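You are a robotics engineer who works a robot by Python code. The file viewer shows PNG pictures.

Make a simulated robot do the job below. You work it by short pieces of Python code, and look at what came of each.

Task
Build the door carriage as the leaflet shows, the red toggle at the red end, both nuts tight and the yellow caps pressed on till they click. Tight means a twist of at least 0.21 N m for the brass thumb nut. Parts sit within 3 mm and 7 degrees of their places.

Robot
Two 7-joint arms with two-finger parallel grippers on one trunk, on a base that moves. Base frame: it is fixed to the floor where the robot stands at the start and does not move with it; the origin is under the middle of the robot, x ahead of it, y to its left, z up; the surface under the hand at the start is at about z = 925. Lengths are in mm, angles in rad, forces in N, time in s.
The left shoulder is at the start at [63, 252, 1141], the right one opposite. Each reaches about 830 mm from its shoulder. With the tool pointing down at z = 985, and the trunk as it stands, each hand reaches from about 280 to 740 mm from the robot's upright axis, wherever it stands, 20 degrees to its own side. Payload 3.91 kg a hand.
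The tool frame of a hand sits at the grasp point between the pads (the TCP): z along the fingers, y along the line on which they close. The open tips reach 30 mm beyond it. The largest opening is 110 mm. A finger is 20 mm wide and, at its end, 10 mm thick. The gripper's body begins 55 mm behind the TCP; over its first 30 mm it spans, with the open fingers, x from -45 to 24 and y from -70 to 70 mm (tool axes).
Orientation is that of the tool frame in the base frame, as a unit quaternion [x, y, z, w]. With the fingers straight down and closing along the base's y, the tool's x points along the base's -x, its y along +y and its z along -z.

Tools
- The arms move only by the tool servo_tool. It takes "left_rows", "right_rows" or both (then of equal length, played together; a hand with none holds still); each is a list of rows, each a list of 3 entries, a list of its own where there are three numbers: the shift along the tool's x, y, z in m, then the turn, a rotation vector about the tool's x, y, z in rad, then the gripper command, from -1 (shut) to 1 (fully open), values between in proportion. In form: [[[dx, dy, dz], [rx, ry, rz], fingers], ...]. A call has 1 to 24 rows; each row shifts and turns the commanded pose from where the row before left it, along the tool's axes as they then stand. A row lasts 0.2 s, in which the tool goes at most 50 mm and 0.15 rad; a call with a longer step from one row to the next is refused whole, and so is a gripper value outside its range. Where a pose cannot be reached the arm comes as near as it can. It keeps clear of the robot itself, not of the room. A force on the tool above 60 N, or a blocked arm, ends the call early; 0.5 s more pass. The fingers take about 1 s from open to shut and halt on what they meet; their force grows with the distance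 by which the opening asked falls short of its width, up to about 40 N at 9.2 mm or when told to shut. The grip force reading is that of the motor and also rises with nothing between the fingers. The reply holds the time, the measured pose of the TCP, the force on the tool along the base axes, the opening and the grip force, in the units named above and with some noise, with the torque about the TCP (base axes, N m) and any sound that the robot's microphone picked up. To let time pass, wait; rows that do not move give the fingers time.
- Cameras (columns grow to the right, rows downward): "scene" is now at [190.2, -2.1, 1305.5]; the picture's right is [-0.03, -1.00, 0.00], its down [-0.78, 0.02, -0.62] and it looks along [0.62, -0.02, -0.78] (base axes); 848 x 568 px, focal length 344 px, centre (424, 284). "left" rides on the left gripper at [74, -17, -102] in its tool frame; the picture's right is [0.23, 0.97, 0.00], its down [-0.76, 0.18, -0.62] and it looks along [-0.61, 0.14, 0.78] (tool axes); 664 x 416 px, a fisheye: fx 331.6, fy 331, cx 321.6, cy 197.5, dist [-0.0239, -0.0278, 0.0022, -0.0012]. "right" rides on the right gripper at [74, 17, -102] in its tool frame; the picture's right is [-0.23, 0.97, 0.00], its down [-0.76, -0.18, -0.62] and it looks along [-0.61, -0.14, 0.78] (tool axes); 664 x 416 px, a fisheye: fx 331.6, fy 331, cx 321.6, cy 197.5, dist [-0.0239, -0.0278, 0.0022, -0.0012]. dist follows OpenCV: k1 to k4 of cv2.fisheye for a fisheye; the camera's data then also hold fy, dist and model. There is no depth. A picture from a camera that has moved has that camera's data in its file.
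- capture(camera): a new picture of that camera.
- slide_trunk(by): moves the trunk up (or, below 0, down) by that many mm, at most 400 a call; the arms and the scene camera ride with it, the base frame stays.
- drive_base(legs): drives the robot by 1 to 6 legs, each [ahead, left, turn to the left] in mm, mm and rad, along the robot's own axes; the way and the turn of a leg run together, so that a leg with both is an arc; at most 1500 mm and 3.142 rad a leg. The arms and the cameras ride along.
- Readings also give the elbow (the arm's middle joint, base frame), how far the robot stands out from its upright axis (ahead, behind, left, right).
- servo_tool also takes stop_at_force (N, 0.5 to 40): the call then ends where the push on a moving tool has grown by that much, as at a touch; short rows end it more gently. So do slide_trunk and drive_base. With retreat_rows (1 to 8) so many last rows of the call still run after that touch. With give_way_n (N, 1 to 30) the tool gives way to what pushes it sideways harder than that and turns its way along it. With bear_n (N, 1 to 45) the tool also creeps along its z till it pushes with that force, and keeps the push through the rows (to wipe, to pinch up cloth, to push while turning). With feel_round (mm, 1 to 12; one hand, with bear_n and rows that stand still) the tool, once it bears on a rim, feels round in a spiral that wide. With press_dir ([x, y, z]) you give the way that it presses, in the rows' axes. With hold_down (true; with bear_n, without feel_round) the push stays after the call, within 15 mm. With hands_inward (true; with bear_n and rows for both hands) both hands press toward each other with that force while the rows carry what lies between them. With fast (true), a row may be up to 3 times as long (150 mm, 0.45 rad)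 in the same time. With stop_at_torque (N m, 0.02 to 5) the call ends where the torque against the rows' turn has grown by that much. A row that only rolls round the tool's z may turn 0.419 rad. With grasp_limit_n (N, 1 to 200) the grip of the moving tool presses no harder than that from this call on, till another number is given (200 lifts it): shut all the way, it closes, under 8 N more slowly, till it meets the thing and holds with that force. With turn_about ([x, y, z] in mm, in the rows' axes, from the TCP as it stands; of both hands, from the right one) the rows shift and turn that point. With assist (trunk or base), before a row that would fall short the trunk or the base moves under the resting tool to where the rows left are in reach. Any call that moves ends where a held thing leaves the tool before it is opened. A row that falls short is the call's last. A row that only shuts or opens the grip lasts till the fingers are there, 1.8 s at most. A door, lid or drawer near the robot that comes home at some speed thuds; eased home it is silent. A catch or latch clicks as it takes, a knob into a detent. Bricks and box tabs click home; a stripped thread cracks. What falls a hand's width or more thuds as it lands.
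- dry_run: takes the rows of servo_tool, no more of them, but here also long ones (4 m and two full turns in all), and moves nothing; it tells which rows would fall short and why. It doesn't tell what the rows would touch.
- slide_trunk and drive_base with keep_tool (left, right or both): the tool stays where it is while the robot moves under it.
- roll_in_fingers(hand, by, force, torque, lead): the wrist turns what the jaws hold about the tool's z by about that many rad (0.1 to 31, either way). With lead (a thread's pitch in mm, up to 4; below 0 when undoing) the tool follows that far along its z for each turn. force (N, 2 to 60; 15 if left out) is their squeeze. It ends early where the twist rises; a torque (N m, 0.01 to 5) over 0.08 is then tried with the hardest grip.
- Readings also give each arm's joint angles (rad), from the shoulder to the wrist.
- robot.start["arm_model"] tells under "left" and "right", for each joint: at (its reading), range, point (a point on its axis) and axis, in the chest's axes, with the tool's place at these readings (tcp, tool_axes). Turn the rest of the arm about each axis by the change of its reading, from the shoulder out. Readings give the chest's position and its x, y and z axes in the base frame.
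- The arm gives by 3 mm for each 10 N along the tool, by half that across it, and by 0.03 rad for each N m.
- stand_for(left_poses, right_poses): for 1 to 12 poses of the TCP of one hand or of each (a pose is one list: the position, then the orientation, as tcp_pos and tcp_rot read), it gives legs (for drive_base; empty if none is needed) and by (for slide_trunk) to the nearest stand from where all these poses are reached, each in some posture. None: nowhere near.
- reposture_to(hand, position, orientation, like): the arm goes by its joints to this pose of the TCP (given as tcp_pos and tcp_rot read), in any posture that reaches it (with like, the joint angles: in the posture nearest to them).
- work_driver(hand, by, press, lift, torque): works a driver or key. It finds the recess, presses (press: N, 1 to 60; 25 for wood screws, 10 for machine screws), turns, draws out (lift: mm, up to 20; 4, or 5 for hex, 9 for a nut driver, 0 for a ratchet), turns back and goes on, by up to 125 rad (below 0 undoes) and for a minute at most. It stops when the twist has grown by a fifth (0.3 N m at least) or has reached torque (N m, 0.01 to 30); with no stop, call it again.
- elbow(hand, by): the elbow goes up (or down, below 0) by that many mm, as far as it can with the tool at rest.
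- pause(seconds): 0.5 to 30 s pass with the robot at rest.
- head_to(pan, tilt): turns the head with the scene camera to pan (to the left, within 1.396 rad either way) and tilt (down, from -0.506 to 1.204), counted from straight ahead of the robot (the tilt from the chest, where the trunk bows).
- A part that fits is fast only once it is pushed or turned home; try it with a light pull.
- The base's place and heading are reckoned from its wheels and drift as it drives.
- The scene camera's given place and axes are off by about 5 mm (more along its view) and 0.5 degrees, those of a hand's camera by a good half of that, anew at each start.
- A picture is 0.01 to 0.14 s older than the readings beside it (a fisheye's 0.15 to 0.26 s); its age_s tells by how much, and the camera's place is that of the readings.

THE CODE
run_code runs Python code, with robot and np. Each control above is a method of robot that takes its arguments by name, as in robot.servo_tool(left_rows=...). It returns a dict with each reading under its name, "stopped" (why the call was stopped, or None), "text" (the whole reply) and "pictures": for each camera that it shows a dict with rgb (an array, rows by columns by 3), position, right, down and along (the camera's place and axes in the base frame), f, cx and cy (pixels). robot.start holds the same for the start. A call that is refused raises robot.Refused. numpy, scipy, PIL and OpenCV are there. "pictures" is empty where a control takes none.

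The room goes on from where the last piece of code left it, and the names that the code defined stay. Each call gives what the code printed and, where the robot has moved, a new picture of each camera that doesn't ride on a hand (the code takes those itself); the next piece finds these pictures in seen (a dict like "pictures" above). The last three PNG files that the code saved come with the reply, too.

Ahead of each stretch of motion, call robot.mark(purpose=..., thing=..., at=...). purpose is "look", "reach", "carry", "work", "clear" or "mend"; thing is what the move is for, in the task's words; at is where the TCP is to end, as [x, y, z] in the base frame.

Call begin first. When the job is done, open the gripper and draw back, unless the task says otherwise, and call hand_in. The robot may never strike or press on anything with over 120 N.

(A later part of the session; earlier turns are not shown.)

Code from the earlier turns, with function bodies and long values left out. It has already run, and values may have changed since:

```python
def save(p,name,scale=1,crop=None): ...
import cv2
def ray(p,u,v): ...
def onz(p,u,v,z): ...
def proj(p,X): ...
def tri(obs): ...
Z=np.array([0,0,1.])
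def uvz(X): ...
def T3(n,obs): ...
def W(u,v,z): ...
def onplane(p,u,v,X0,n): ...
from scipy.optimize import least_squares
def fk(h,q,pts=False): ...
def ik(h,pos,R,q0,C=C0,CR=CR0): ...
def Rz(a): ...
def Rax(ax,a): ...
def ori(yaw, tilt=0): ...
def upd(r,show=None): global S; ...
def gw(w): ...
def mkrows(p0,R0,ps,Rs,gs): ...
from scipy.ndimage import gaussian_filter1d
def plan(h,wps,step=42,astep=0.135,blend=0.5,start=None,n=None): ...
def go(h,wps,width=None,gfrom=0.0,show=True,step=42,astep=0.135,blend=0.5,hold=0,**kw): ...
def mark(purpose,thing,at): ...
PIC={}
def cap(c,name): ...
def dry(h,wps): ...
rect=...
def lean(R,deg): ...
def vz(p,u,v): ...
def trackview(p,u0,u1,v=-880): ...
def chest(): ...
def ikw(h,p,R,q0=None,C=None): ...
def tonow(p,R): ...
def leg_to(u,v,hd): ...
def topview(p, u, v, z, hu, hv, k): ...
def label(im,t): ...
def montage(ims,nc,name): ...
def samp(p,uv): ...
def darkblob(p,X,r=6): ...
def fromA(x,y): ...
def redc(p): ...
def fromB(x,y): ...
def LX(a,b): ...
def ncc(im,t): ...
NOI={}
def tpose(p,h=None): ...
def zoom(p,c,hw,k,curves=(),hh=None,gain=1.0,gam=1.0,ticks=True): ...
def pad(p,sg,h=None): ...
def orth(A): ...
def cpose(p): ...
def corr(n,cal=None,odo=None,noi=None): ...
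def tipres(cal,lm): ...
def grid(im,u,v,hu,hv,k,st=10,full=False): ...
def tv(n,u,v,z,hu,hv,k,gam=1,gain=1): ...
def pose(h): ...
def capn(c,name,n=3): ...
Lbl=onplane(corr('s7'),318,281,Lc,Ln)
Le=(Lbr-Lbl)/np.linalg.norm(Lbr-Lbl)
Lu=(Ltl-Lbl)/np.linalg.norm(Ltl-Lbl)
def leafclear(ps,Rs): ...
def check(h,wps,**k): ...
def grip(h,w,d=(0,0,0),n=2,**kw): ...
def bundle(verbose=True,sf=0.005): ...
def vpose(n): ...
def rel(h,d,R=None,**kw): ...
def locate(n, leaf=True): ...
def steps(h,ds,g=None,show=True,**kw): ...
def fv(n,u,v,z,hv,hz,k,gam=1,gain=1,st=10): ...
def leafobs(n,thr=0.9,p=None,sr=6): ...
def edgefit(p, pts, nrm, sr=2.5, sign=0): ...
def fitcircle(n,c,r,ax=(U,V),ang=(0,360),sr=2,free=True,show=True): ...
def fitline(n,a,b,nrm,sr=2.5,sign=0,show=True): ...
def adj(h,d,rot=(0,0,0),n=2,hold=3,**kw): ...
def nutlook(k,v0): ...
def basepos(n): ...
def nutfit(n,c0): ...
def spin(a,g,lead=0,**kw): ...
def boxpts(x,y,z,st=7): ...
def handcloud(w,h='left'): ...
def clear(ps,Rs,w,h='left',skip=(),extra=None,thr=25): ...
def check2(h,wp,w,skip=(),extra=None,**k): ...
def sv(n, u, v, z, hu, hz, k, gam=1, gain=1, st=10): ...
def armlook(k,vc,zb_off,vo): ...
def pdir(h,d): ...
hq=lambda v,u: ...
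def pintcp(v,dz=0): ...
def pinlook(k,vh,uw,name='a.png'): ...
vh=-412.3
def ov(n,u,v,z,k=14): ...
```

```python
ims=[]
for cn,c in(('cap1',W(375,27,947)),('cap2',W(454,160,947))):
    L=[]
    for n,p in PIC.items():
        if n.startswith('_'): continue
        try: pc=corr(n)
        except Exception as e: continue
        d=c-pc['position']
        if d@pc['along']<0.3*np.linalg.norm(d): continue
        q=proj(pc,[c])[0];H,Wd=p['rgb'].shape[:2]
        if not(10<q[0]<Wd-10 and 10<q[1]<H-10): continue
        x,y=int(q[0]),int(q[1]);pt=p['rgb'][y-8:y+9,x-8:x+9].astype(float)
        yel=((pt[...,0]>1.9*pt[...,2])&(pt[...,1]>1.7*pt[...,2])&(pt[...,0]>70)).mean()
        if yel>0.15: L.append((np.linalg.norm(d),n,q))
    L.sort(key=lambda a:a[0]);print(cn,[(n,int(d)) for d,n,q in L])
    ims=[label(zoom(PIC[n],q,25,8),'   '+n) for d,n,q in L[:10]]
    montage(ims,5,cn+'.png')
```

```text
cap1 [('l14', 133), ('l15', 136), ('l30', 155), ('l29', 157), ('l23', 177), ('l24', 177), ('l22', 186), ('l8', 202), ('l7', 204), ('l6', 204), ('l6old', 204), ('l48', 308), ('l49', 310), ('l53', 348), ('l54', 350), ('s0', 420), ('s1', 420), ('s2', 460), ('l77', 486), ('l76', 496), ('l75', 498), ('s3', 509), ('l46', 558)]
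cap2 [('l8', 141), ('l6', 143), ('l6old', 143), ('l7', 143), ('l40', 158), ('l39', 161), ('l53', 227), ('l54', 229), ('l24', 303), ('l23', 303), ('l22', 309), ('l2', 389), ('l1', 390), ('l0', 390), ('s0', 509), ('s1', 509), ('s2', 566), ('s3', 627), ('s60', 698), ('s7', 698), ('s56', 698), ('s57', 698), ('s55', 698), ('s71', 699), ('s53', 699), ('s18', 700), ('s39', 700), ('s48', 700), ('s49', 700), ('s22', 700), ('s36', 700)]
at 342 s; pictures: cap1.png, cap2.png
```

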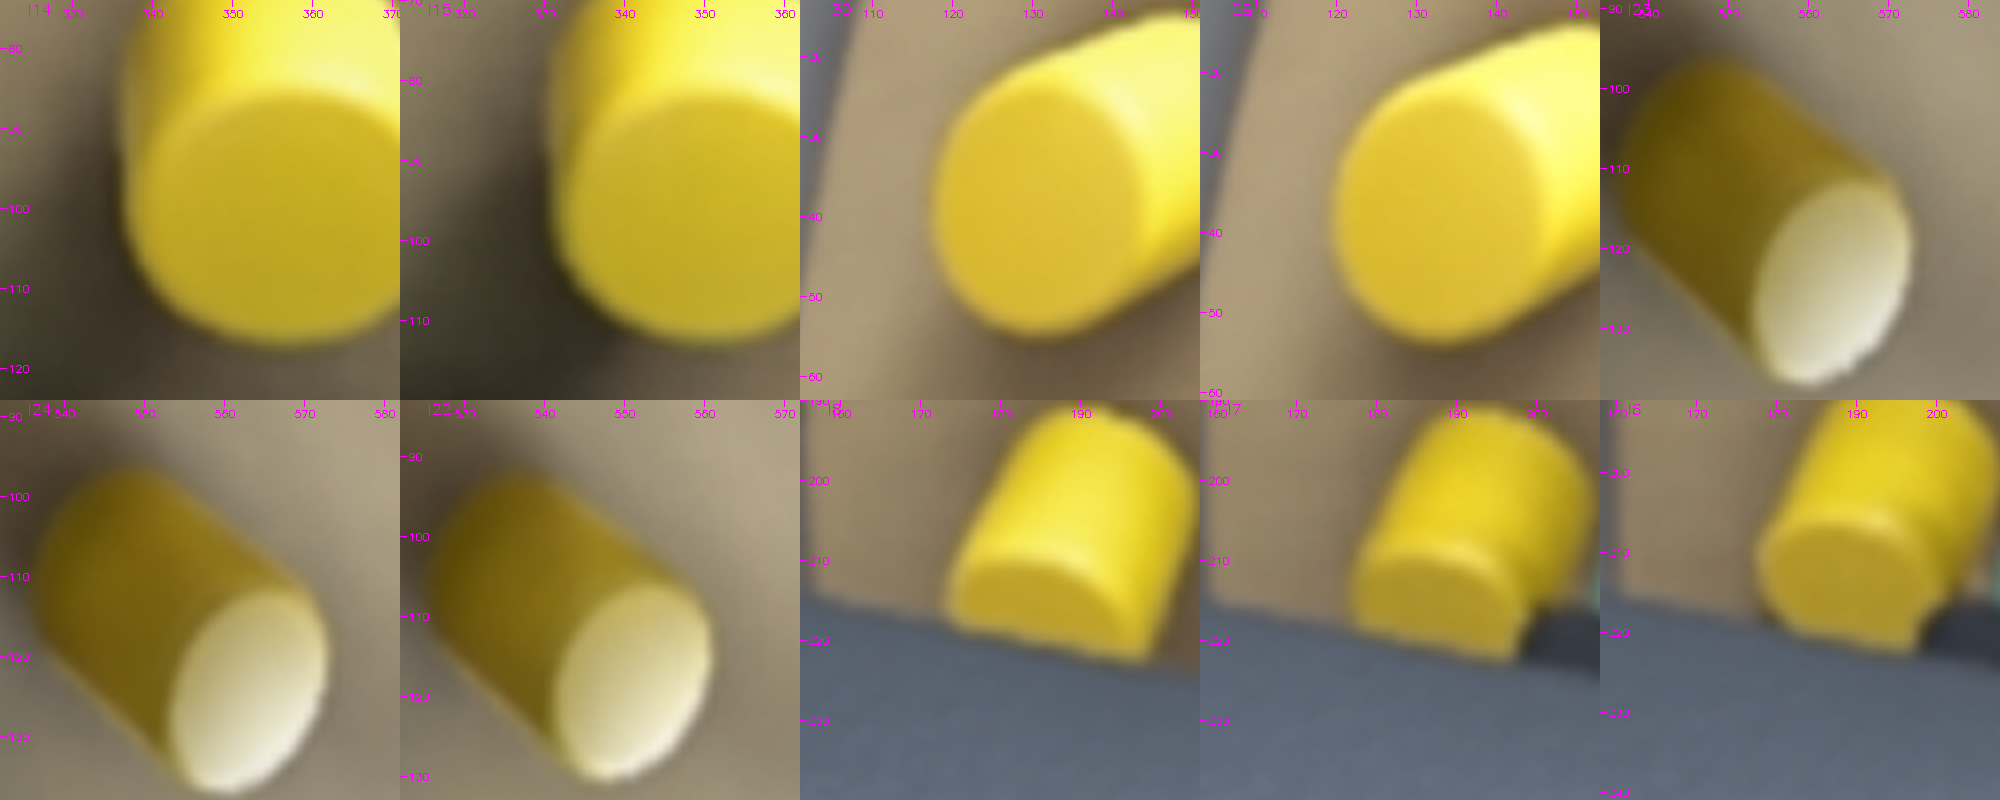

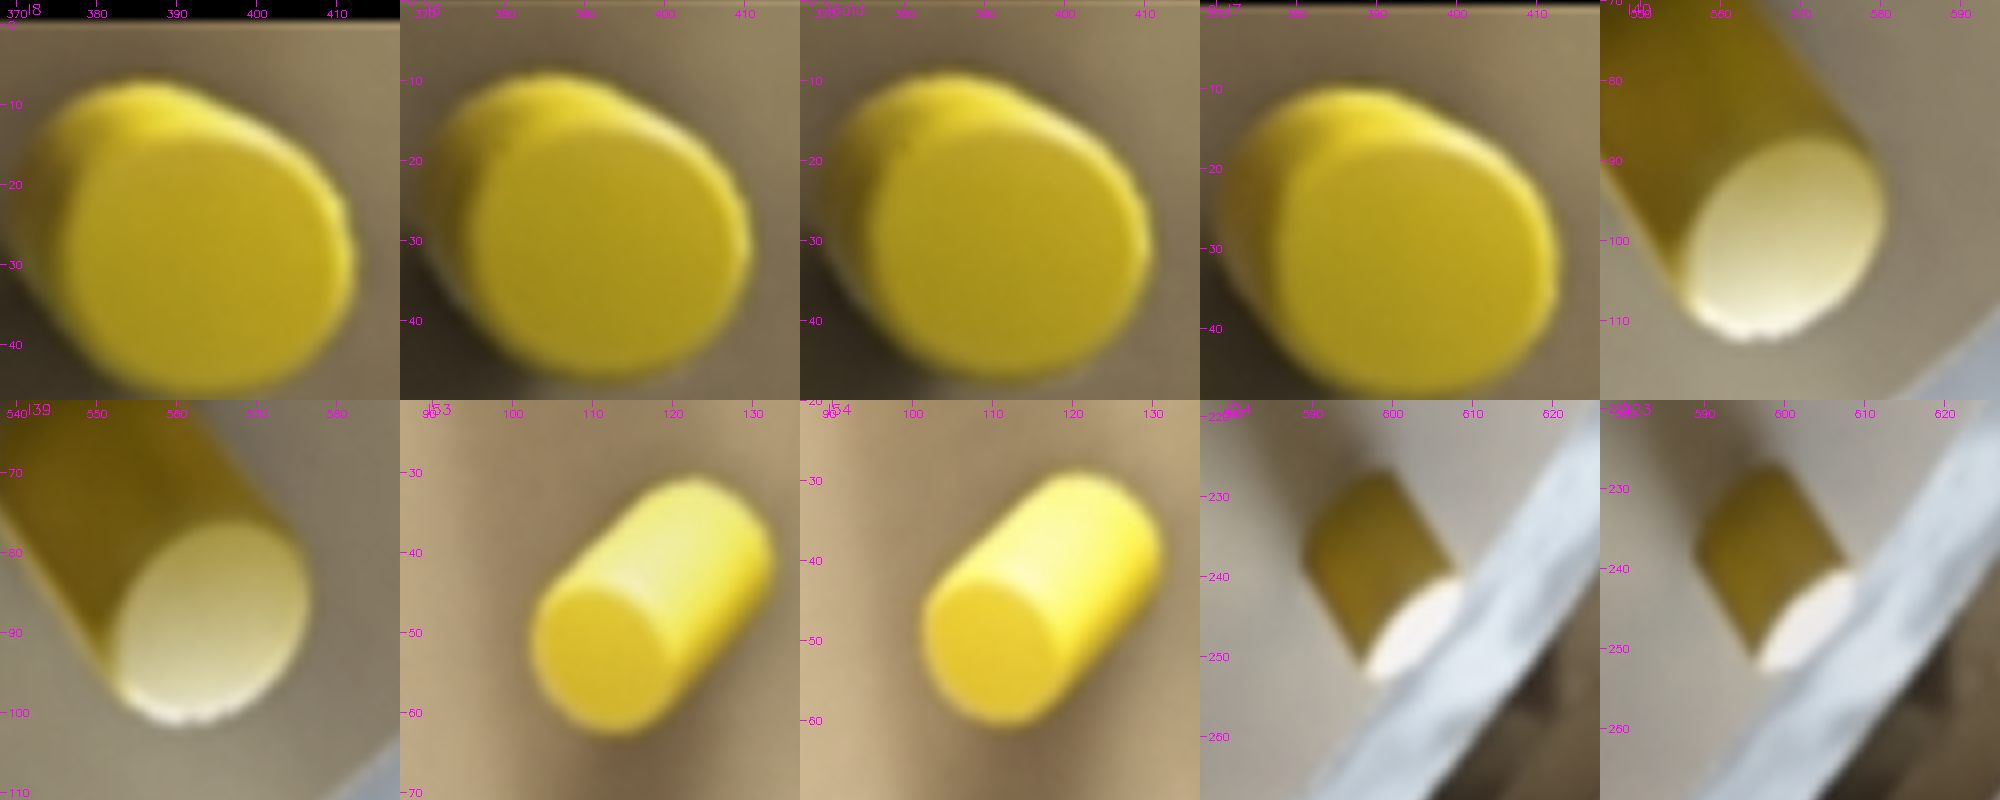

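```python
from scipy.spatial import ConvexHull
from scipy.ndimage import map_coordinates
def cylhull(p,c,a,r,h):
    a=a/np.linalg.norm(a);e1=np.cross(a,[0.3,0.8,0.2]);e1/=np.linalg.norm(e1);e2=np.cross(a,e1)
    t=np.arange(72)*np.pi/36;N=np.outer(np.cos(t),e1)+np.outer(np.sin(t),e2)
    X=np.vstack([c+r*N,c+a*(h-0.5)+r*N,c+a*h+(r-0.5)*N]);q=proj(p,X);return q,ConvexHull(q)
def yedge(n,q0,rad=60):
    im=PIC[n]['rgb'].astype(float);Y=(im[...,0]+im[...,1])/2-im[...,2];sat=Y/((im[...,0]+im[...,1])/2+8)
    m=(sat>0.55).astype(np.uint8);yy,xx=np.mgrid[:m.shape[0],:m.shape[1]];m[np.hypot(xx-q0[0],yy-q0[1])>rad]=0
    return m
def siledges(p,q,hl,sr=3,n=60):
    P=q[hl.vertices];P=np.vstack([P,P[:1]]);s=np.r_[0,np.cumsum(np.linalg.norm(np.diff(P,axis=0),axis=1))];t=(np.arange(n)+.5)/n*s[-1]
    f=lambda t:np.stack([np.interp(t%s[-1],s,P[:,k]) for k in range(2)],1)
    B=f(t);T=f(t+1)-f(t-1);T/=np.linalg.norm(T,axis=1)[:,None];N=np.c_[T[:,1],-T[:,0]]
    o=np.arange(-sr,sr+.01,.1);im=p['rgb'].astype(float);E=[];Wt=[]
    for b,nn in zip(B,N):
        Q=b+o[:,None]*nn;v=np.stack([map_coordinates(im[...,k],[Q[:,1],Q[:,0]],order=1,mode='nearest') for k in range(3)],1)
        g=np.linalg.norm(gaussian_filter1d(v,6,axis=0,order=1,mode='nearest'),axis=1);i=g.argmax();E.append(Q[i]);Wt.append(g[i])
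    return np.array(E),np.array(Wt)
def silres(p,E,c,a,r,h):
    q,hl=cylhull(p,c,a,r,h);return (E@hl.equations[:,:2].T+hl.equations[:,2]).max(1)
def fitcap(n,uv,r=8.5,h=19,z=937,free=True,srs=(8,5,3,2)):
    p=corr(n);x=np.array([*uv,r,h],float)
    for sr in srs:
        q,hl=cylhull(p,W(x[0],x[1],z),Z,x[2],x[3]);E,Wt=siledges(p,q,hl,sr)
        fr=free and sr<=5
        s_=least_squares(lambda y:np.r_[silres(p,E,W(y[0],y[1],z),Z,y[2],y[3]),(y[2:]-[r,h])*(0.02 if fr else 30)],x,loss='soft_l1',f_scale=.3);x=s_.x
    print(n,x.round(2),'res %.2f'%np.median(abs(s_.fun)));return x
def showcyl(n,c,a,r,h,hw=35,k=6,gam=1):
    p=corr(n);q,hl=cylhull(p,c,a,r,h);cc=q.mean(0);im=zoom(p,cc,hw,k,gam=gam);x0=int(round(cc[0]-hw));y0=int(round(cc[1]-hw))
    cv2.polylines(im,[np.round((q[hl.vertices]-[x0,y0])*k*16).astype(np.int32)],True,(255,0,0),1,cv2.LINE_AA,4);return label(im,'   '+n)
ims=[]
for uv,ns in(((375,27),['l14','l29','l22','l23','s1']),((454,160),['l7','l39','l53','l22','s71'])):
    for n in ns:
        x=fitcap(n,uv);ims.append(showcyl(n,W(x[0],x[1],937),Z,x[2],x[3],32))
montage(ims,5,'a.png')
```

```text
l14 [377.56  27.82   9.79  13.78] res 0.71
l29 [380.7   29.26   7.61  29.46] res 0.35
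l22 [378.02  26.84   7.38  16.52] res 0.15
l23 [377.67  26.91   7.45  16.29] res 0.11
s1 [377.08  28.72   8.02  15.43] res 0.10
l7 [454.45 157.26   7.9   14.39] res 0.20
l39 [453.71 155.28   7.3   25.6 ] res 0.43
l53 [457.26 158.06   7.59  16.25] res 0.19
l22 [452.56 153.95   7.59  16.02] res 0.10
s71 [454.81 158.02   7.59  13.91] res 0.27
at 342 s; pictures: a.png
```

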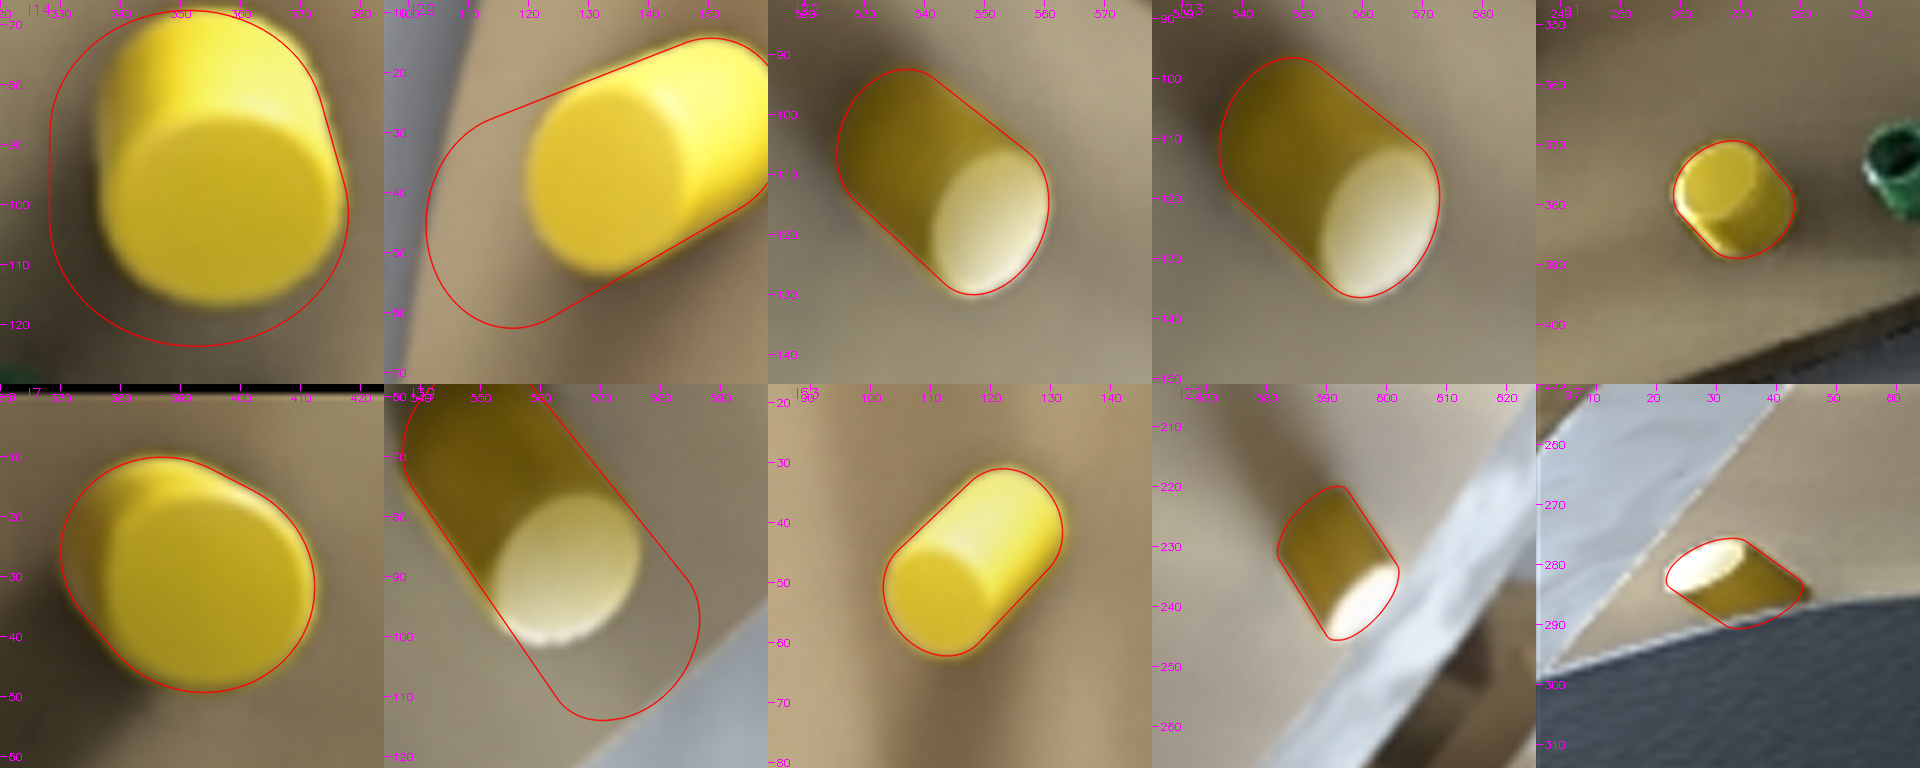

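```python
ims=[]
for uv,ns in(((378.5,28),['l14','l15','l29','l22','l23']),((455,156.5),['l7','l8','l39','l53','l40'])):
    for n in ns:
        x=fitcap(n,uv,7.5,16);ims.append(showcyl(n,W(x[0],x[1],937),Z,x[2],x[3],32));print('    cam',uvz(corr(n)['position']))
montage(ims,5,'a.png')
# leaflet step 8 and top view from the best pictures
best=[]
for (a,b) in((370,135),(318,45)):
    c=Lbl+a*Le+b*Lu;L=[]
    for n,p in PIC.items():
        if n.startswith('_'): continue
        pc=corr(n);d=c-pc['position']
        if d@pc['along']<0.5*np.linalg.norm(d): continue
        q=proj(pc,[c])[0];H,Wd=p['rgb'].shape[:2]
        if not(30<q[0]<Wd-30 and 30<q[1]<(H-30 if n[0]=='s' else 200)): continue
        L.append((np.linalg.norm(d),n))
    L.sort();print([(n,int(d)) for d,n in L[:40]])
```

```text
l14 [378.45  30.06   7.9   14.72] res 0.10
    cam [ 353.622   84.654 1066.014]
l15 [379.52  30.31   7.87  14.75] res 0.10
    cam [ 356.916   85.473 1069.247]
l29 [380.62  29.1    7.74  15.36] res 0.09
    cam [ 445.679   75.632 1078.984]
l22 [378.02  26.84   7.38  16.52] res 0.14
    cam [ 350.958  -99.118 1081.618]
l23 [377.68  26.9    7.43  16.32] res 0.11
    cam [ 352.873  -98.05  1070.949]
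l7 [454.46 157.26   7.91  14.35] res 0.20
    cam [ 419.882  169.581 1086.328]
l8 [454.03 157.17   7.85  14.33] res 0.19
    cam [ 420.823  168.487 1083.881]
l39 [453.92 155.35   7.4   16.41] res 0.28
    cam [ 450.887   42.15  1057.764]
l53 [457.27 158.07   7.58  16.27] res 0.19
    cam [ 578.383  258.646 1110.628]
l40 [455.91 154.5    7.37  16.14] res 0.27
    cam [ 451.074   41.342 1051.731]
[('l50', 263), ('s66', 576), ('s65', 576), ('s8', 577), ('s60', 577), ('s70', 577), ('s69', 577), ('s7', 578), ('s57', 578), ('s58', 578), ('s55', 578), ('s56', 578), ('s67', 578), ('s59', 578), ('s68', 578), ('s71', 578), ('s10', 579), ('s11', 579), ('s75', 579), ('s13', 579), ('s9', 579), ('s14', 579), ('s53', 579), ('s16', 579), ('s18', 579), ('s20', 580), ('s41', 580), ('s39', 580), ('s37', 580), ('s51', 580), ('s49', 580), ('s48', 580), ('s52', 580), ('s50', 580), ('s47', 580), ('s46', 580), ('s22', 580), ('s36', 581), ('s45', 581), ('s35', 581)]
[('l38', 221), ('l35', 221), ('l34', 225), ('l17', 231), ('l52', 233), ('l36', 234), ('l21', 234), ('l33', 252), ('l16', 254), ('l26', 255), ('l51', 256), ('l32', 257), ('l20', 259), ('l31', 261), ('l25', 262), ('l9', 275), ('s66', 558), ('s65', 558), ('s8', 559), ('s60', 560), ('s70', 560), ('s69', 560), ('s7', 560), ('s67', 560), ('s57', 560), ('s58', 560), ('s55', 560), ('s56', 560), ('s59', 560), ('s68', 560), ('s71', 560), ('s10', 561), ('s11', 561), ('s75', 561), ('s13', 561), ('s9', 561), ('s14', 562), ('s53', 562), ('s16', 562), ('s18', 562)]
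at 342 s; pictures: a.png
```

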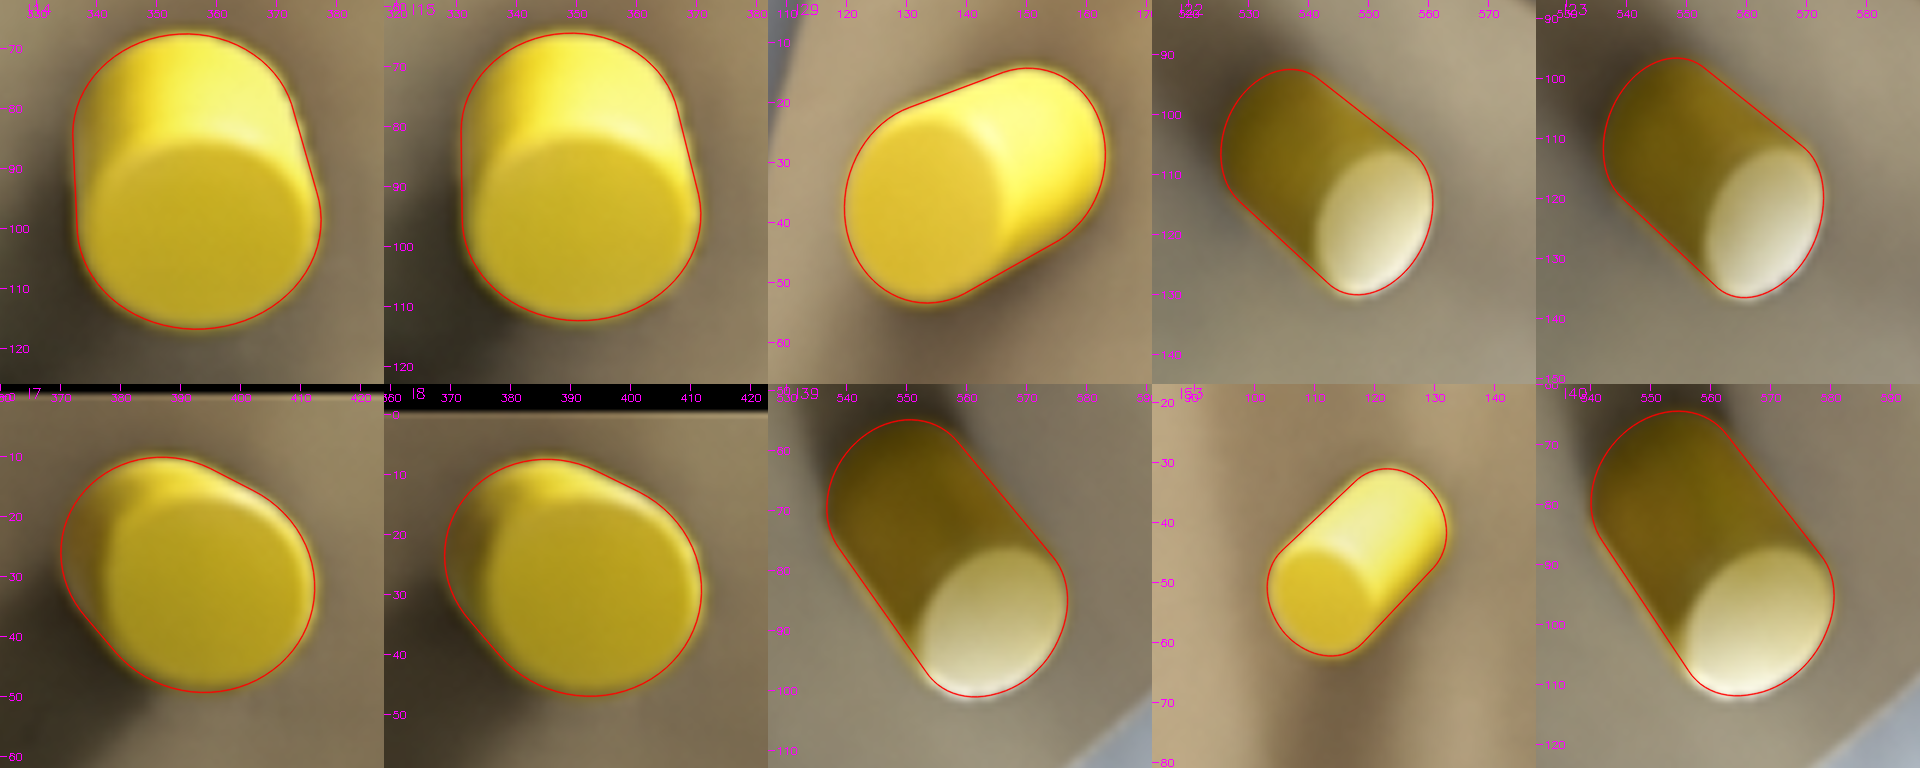

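```python
def lv(n,a,b,ha,hb,k,gam=1):
    im=rect(corr(n),Lbl+(a-ha)*Le+(b+hb)*Lu,Le,-Lu,2*ha,2*hb,k);return label(np.clip(255*(im/255.)**gam,0,255).astype(np.uint8),n)
montage([lv('l38',318,48,105,48,5,.7),lv('l52',318,48,105,48,5,.7),lv('l50',318,48,105,48,5,.7),lv('l50',318,135,105,48,5,.7),lv('l21',318,48,105,48,5,.7),lv('l51',318,48,105,48,5,.7)],2,'a.png')
```

```text
at 342 s; pictures: none, as the robot has not moved
```

```python
montage([lv('l38',318,48,105,48,4,.7),lv('l52',318,48,105,48,4,.7),lv('l50',318,48,105,48,4,.7),lv('l50',318,135,105,48,4,.7)],2,'c.png')
```

```text
at 342 s; pictures: c.png
```

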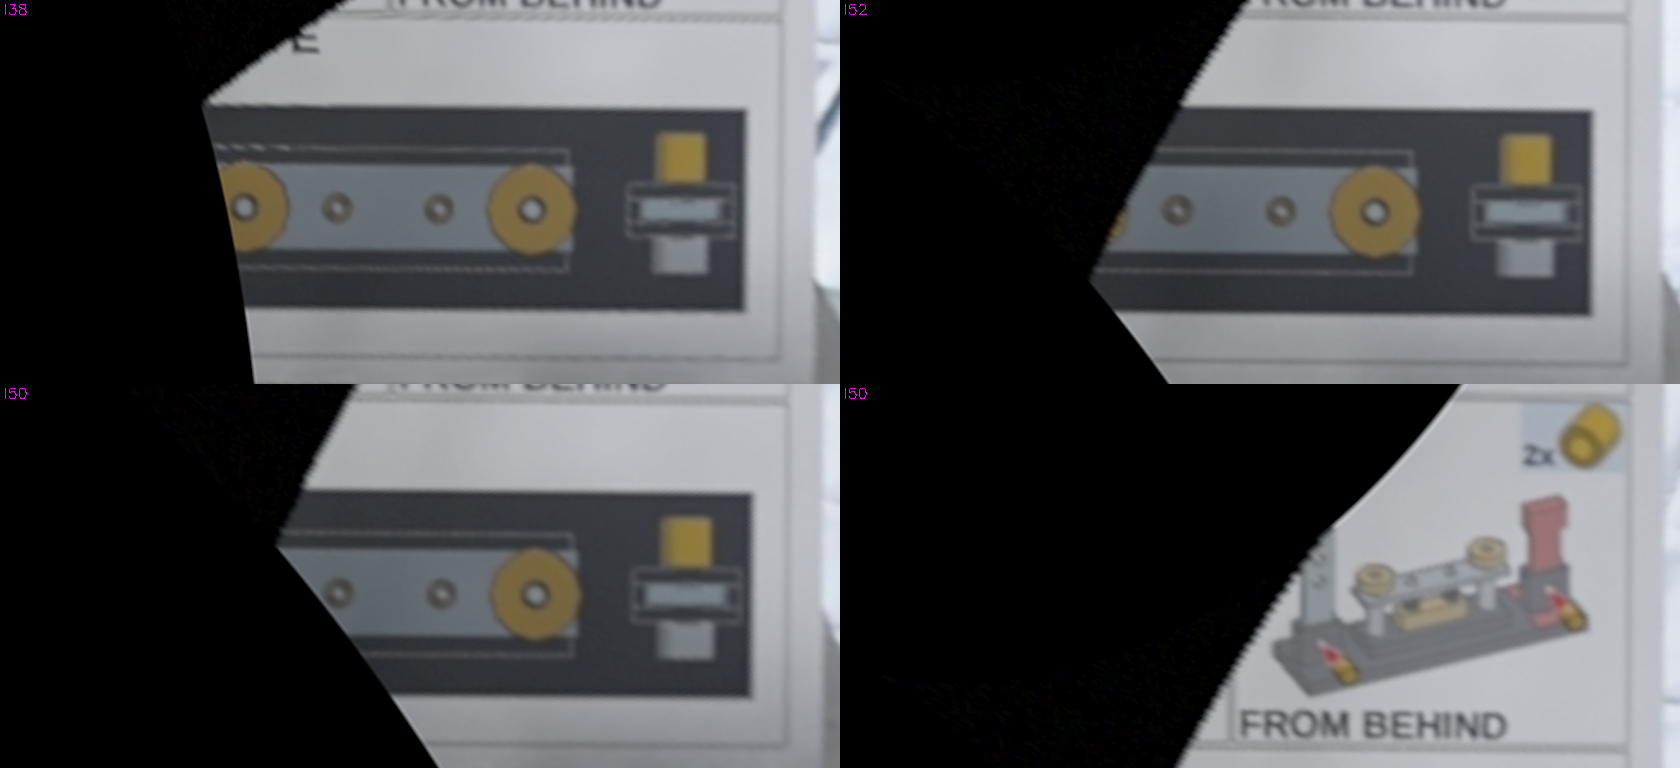

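```python
L=[]
for n,p in PIC.items():
    if n[0]=='s' and 'l'+n[1:] in PIC:
        t,R=cpose(PIC['l'+n[1:]]);pc=corr(n);c=t+R@[0,0,-70];d=R.T@(c-pc['position']);q=proj(pc,[c])[0]
        print(n,uvz(t).round(),(d/np.linalg.norm(d)).round(2),int(np.linalg.norm(d)),q.round())
print([n for n in PIC if n[0]=='r'])
```

```text
s0 [ 430.   42. 1205.] [-0.71  0.69  0.1 ] 283 [-62. -40.]
s1 [ 430.   42. 1205.] [-0.72  0.69  0.1 ] 284 [-59. -41.]
s2 [ 429.   44. 1204.] [-0.54  0.84  0.09] 343 [247. -35.]
s3 [ 434.   88. 1073.] [0.72 0.61 0.34] 475 [-90. 219.]
s4 [ 435.   88. 1073.] [0.69 0.63 0.35] 603 [698.   2.]
s5 [ 433.   89. 1072.] [0.69 0.63 0.35] 603 [695.   3.]
s6 [439.  97. 982.] [0.68 0.6  0.42] 734 [616. -19.]
s7 [439.  97. 982.] [0.71 0.57 0.42] 596 [ -7. 227.]
s8 [440.  95. 980.] [0.71 0.57 0.42] 596 [ -3. 229.]
s9 [ 372. -512. 1058.] [-0.49  0.71  0.5 ] 349 [594. 172.]
s10 [ 376. -509.  993.] [-0.43  0.65  0.62] 387 [566. 225.]
s11 [ 375. -509.  989.] [-0.43  0.65  0.63] 388 [564. 229.]
s13 [ 375. -507.  981.] [-0.42  0.64  0.64] 393 [560. 235.]
s14 [369.  -0. 970.] [0.75 0.49 0.45] 502 [ 55. 280.]
s16 [ 372. -525. 1036.] [-0.42  0.69  0.59] 364 [589. 193.]
s18 [589.  12. 974.] [0.51 0.51 0.69] 622 [161. 162.]
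s20 [ 372. -502. 1033.] [-0.46  0.78  0.42] 368 [601. 208.]
s22 [426. -86. 976.] [-0.62  0.56  0.55] 474 [171. 231.]
s25 [ 371. -512. 1036.] [-0.46  0.69  0.56] 362 [584. 195.]
s26 [ 376. -511. 1028.] [-0.47  0.69  0.56] 370 [578. 198.]
s27 [ 375. -510. 1008.] [-0.45  0.66  0.6 ] 380 [571. 216.]
s28 [ 375. -510. 1008.] [-0.45  0.66  0.6 ] 380 [571. 216.]
s29 [476.   6. 975.] [0.49 0.74 0.46] 561 [107. 208.]
s31 [ 375. -560. 1039.] [-0.68  0.53  0.5 ] 388 [633. 187.]
s32 [ 377. -558. 1036.] [-0.68  0.53  0.51] 390 [628. 188.]
s33 [ 375. -558. 1025.] [-0.67  0.52  0.53] 395 [624. 199.]
s34 [ 376. -558. 1025.] [ 0.73 -0.43  0.54] 395 [624. 199.]
s35 [ 374. -558. 1023.] [ 0.75 -0.38  0.54] 394 [623. 201.]
s36 [ 376. -558. 1021.] [-0.48  0.69  0.55] 396 [622. 202.]
s38 [ 377. -558. 1020.] [-0.33  0.77  0.55] 398 [621. 202.]
s39 [544.  82. 977.] [-0.65  0.47  0.6 ] 637 [ 66. 185.]
s41 [ 372. -456. 1040.] [-0.18  0.72  0.67] 331 [505. 198.]
s45 [ 376. -463. 1020.] [-0.4  -0.69  0.6 ] 355 [526. 208.]
s46 [ 375. -462. 1019.] [ 0.77 -0.22  0.6 ] 354 [526. 209.]
s48 [ 591.   82. 1045.] [0.72 0.69 0.04] 677 [ 27. 109.]
s49 [ 592.   83. 1046.] [0.72 0.69 0.04] 679 [ 26. 108.]
s50 [ 380. -605. 1087.] [-0.45  0.67  0.59] 383 [679. 138.]
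s51 [ 376. -602. 1080.] [-0.45  0.67  0.6 ] 382 [674. 147.]
s52 [ 375. -602. 1046.] [-0.4   0.64  0.66] 397 [654. 182.]
s53 [ 593.  160. 1029.] [0.76 0.64 0.08] 732 [-24. 122.]
s55 [ 377. -410. 1070.] [-0.02  0.83  0.56] 307 [457. 165.]
s56 [ 375. -407. 1066.] [-0.    0.82  0.57] 307 [453. 171.]
s57 [ 373. -410. 1063.] [-0.01  0.81  0.58] 307 [457. 175.]
s58 [ 375. -409. 1046.] [0.01 0.79 0.61] 318 [453. 191.]
s59 [ 375. -408. 1030.] [0.02 0.77 0.64] 328 [452. 205.]
s60 [561. -22. 986.] [-0.48  0.55  0.68] 578 [145. 172.]
s65 [ 300. -607.  975.] [-0.1  -0.66  0.74] 399 [702. 313.]
s66 [ 314. -609.  977.] [-0.13 -0.66  0.74] 405 [697. 299.]
s67 [ 345. -609.  978.] [-0.19 -0.64  0.74] 420 [678. 273.]
s68 [ 344. -609.  978.] [-0.19 -0.63  0.75] 420 [678. 274.]
s69 [ 343. -610.  979.] [-0.19 -0.64  0.75] 419 [681. 275.]
s70 [ 344. -609.  979.] [-0.19 -0.63  0.75] 418 [679. 274.]
s71 [562. -87. 994.] [-0.53  0.47  0.71] 543 [196. 164.]
s75 [ 303. -411.  980.] [-0.14 -0.22  0.97] 308 [488. 324.]
['r0', 'r1', 'r2', 'r3', 'r4', 'r75']
at 342 s; pictures: none, as the robot has not moved
```

```python
def toolview(n,y,k=2.5,ln=None):
    t,R=cpose(PIC[ln or 'l'+n[1:]]);im=rect(corr(n),t+R@[-90,y,-200],R[:,0],R[:,2],230,245,k).copy()
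    im=np.clip(255*(im/255.)**.7,0,255).astype(np.uint8)
    for x in range(-80,141,20):
        cv2.putText(im,str(x),(int((x+90)*k)-8,im.shape[0]-4),0,.35,(255,0,255))
        for z in range(-200,41,20): cv2.circle(im,(int((x+90)*k),int((z+200)*k)),1,(0,255,255),-1)
    for z in range(-180,41,20): cv2.putText(im,str(z),(2,int((z+200)*k)+4),0,.35,(255,0,255))
    return label(im,'%s y%d'%(n,y))
montage([toolview('s55',-30),toolview('s58',-30),toolview('s20',-30),toolview('s55',-70),toolview('s48',-30),toolview('s29',-30)],3,'c.png')
montage([PIC['r0']['rgb'],PIC['r3']['rgb'],PIC['l0']['rgb'],PIC['l65']['rgb']],2,'d.png')
montage([PIC['s55']['rgb'],PIC['s2']['rgb']],2,'e.png')
```

```text
at 342 s; pictures: c.png, d.png, e.png
```

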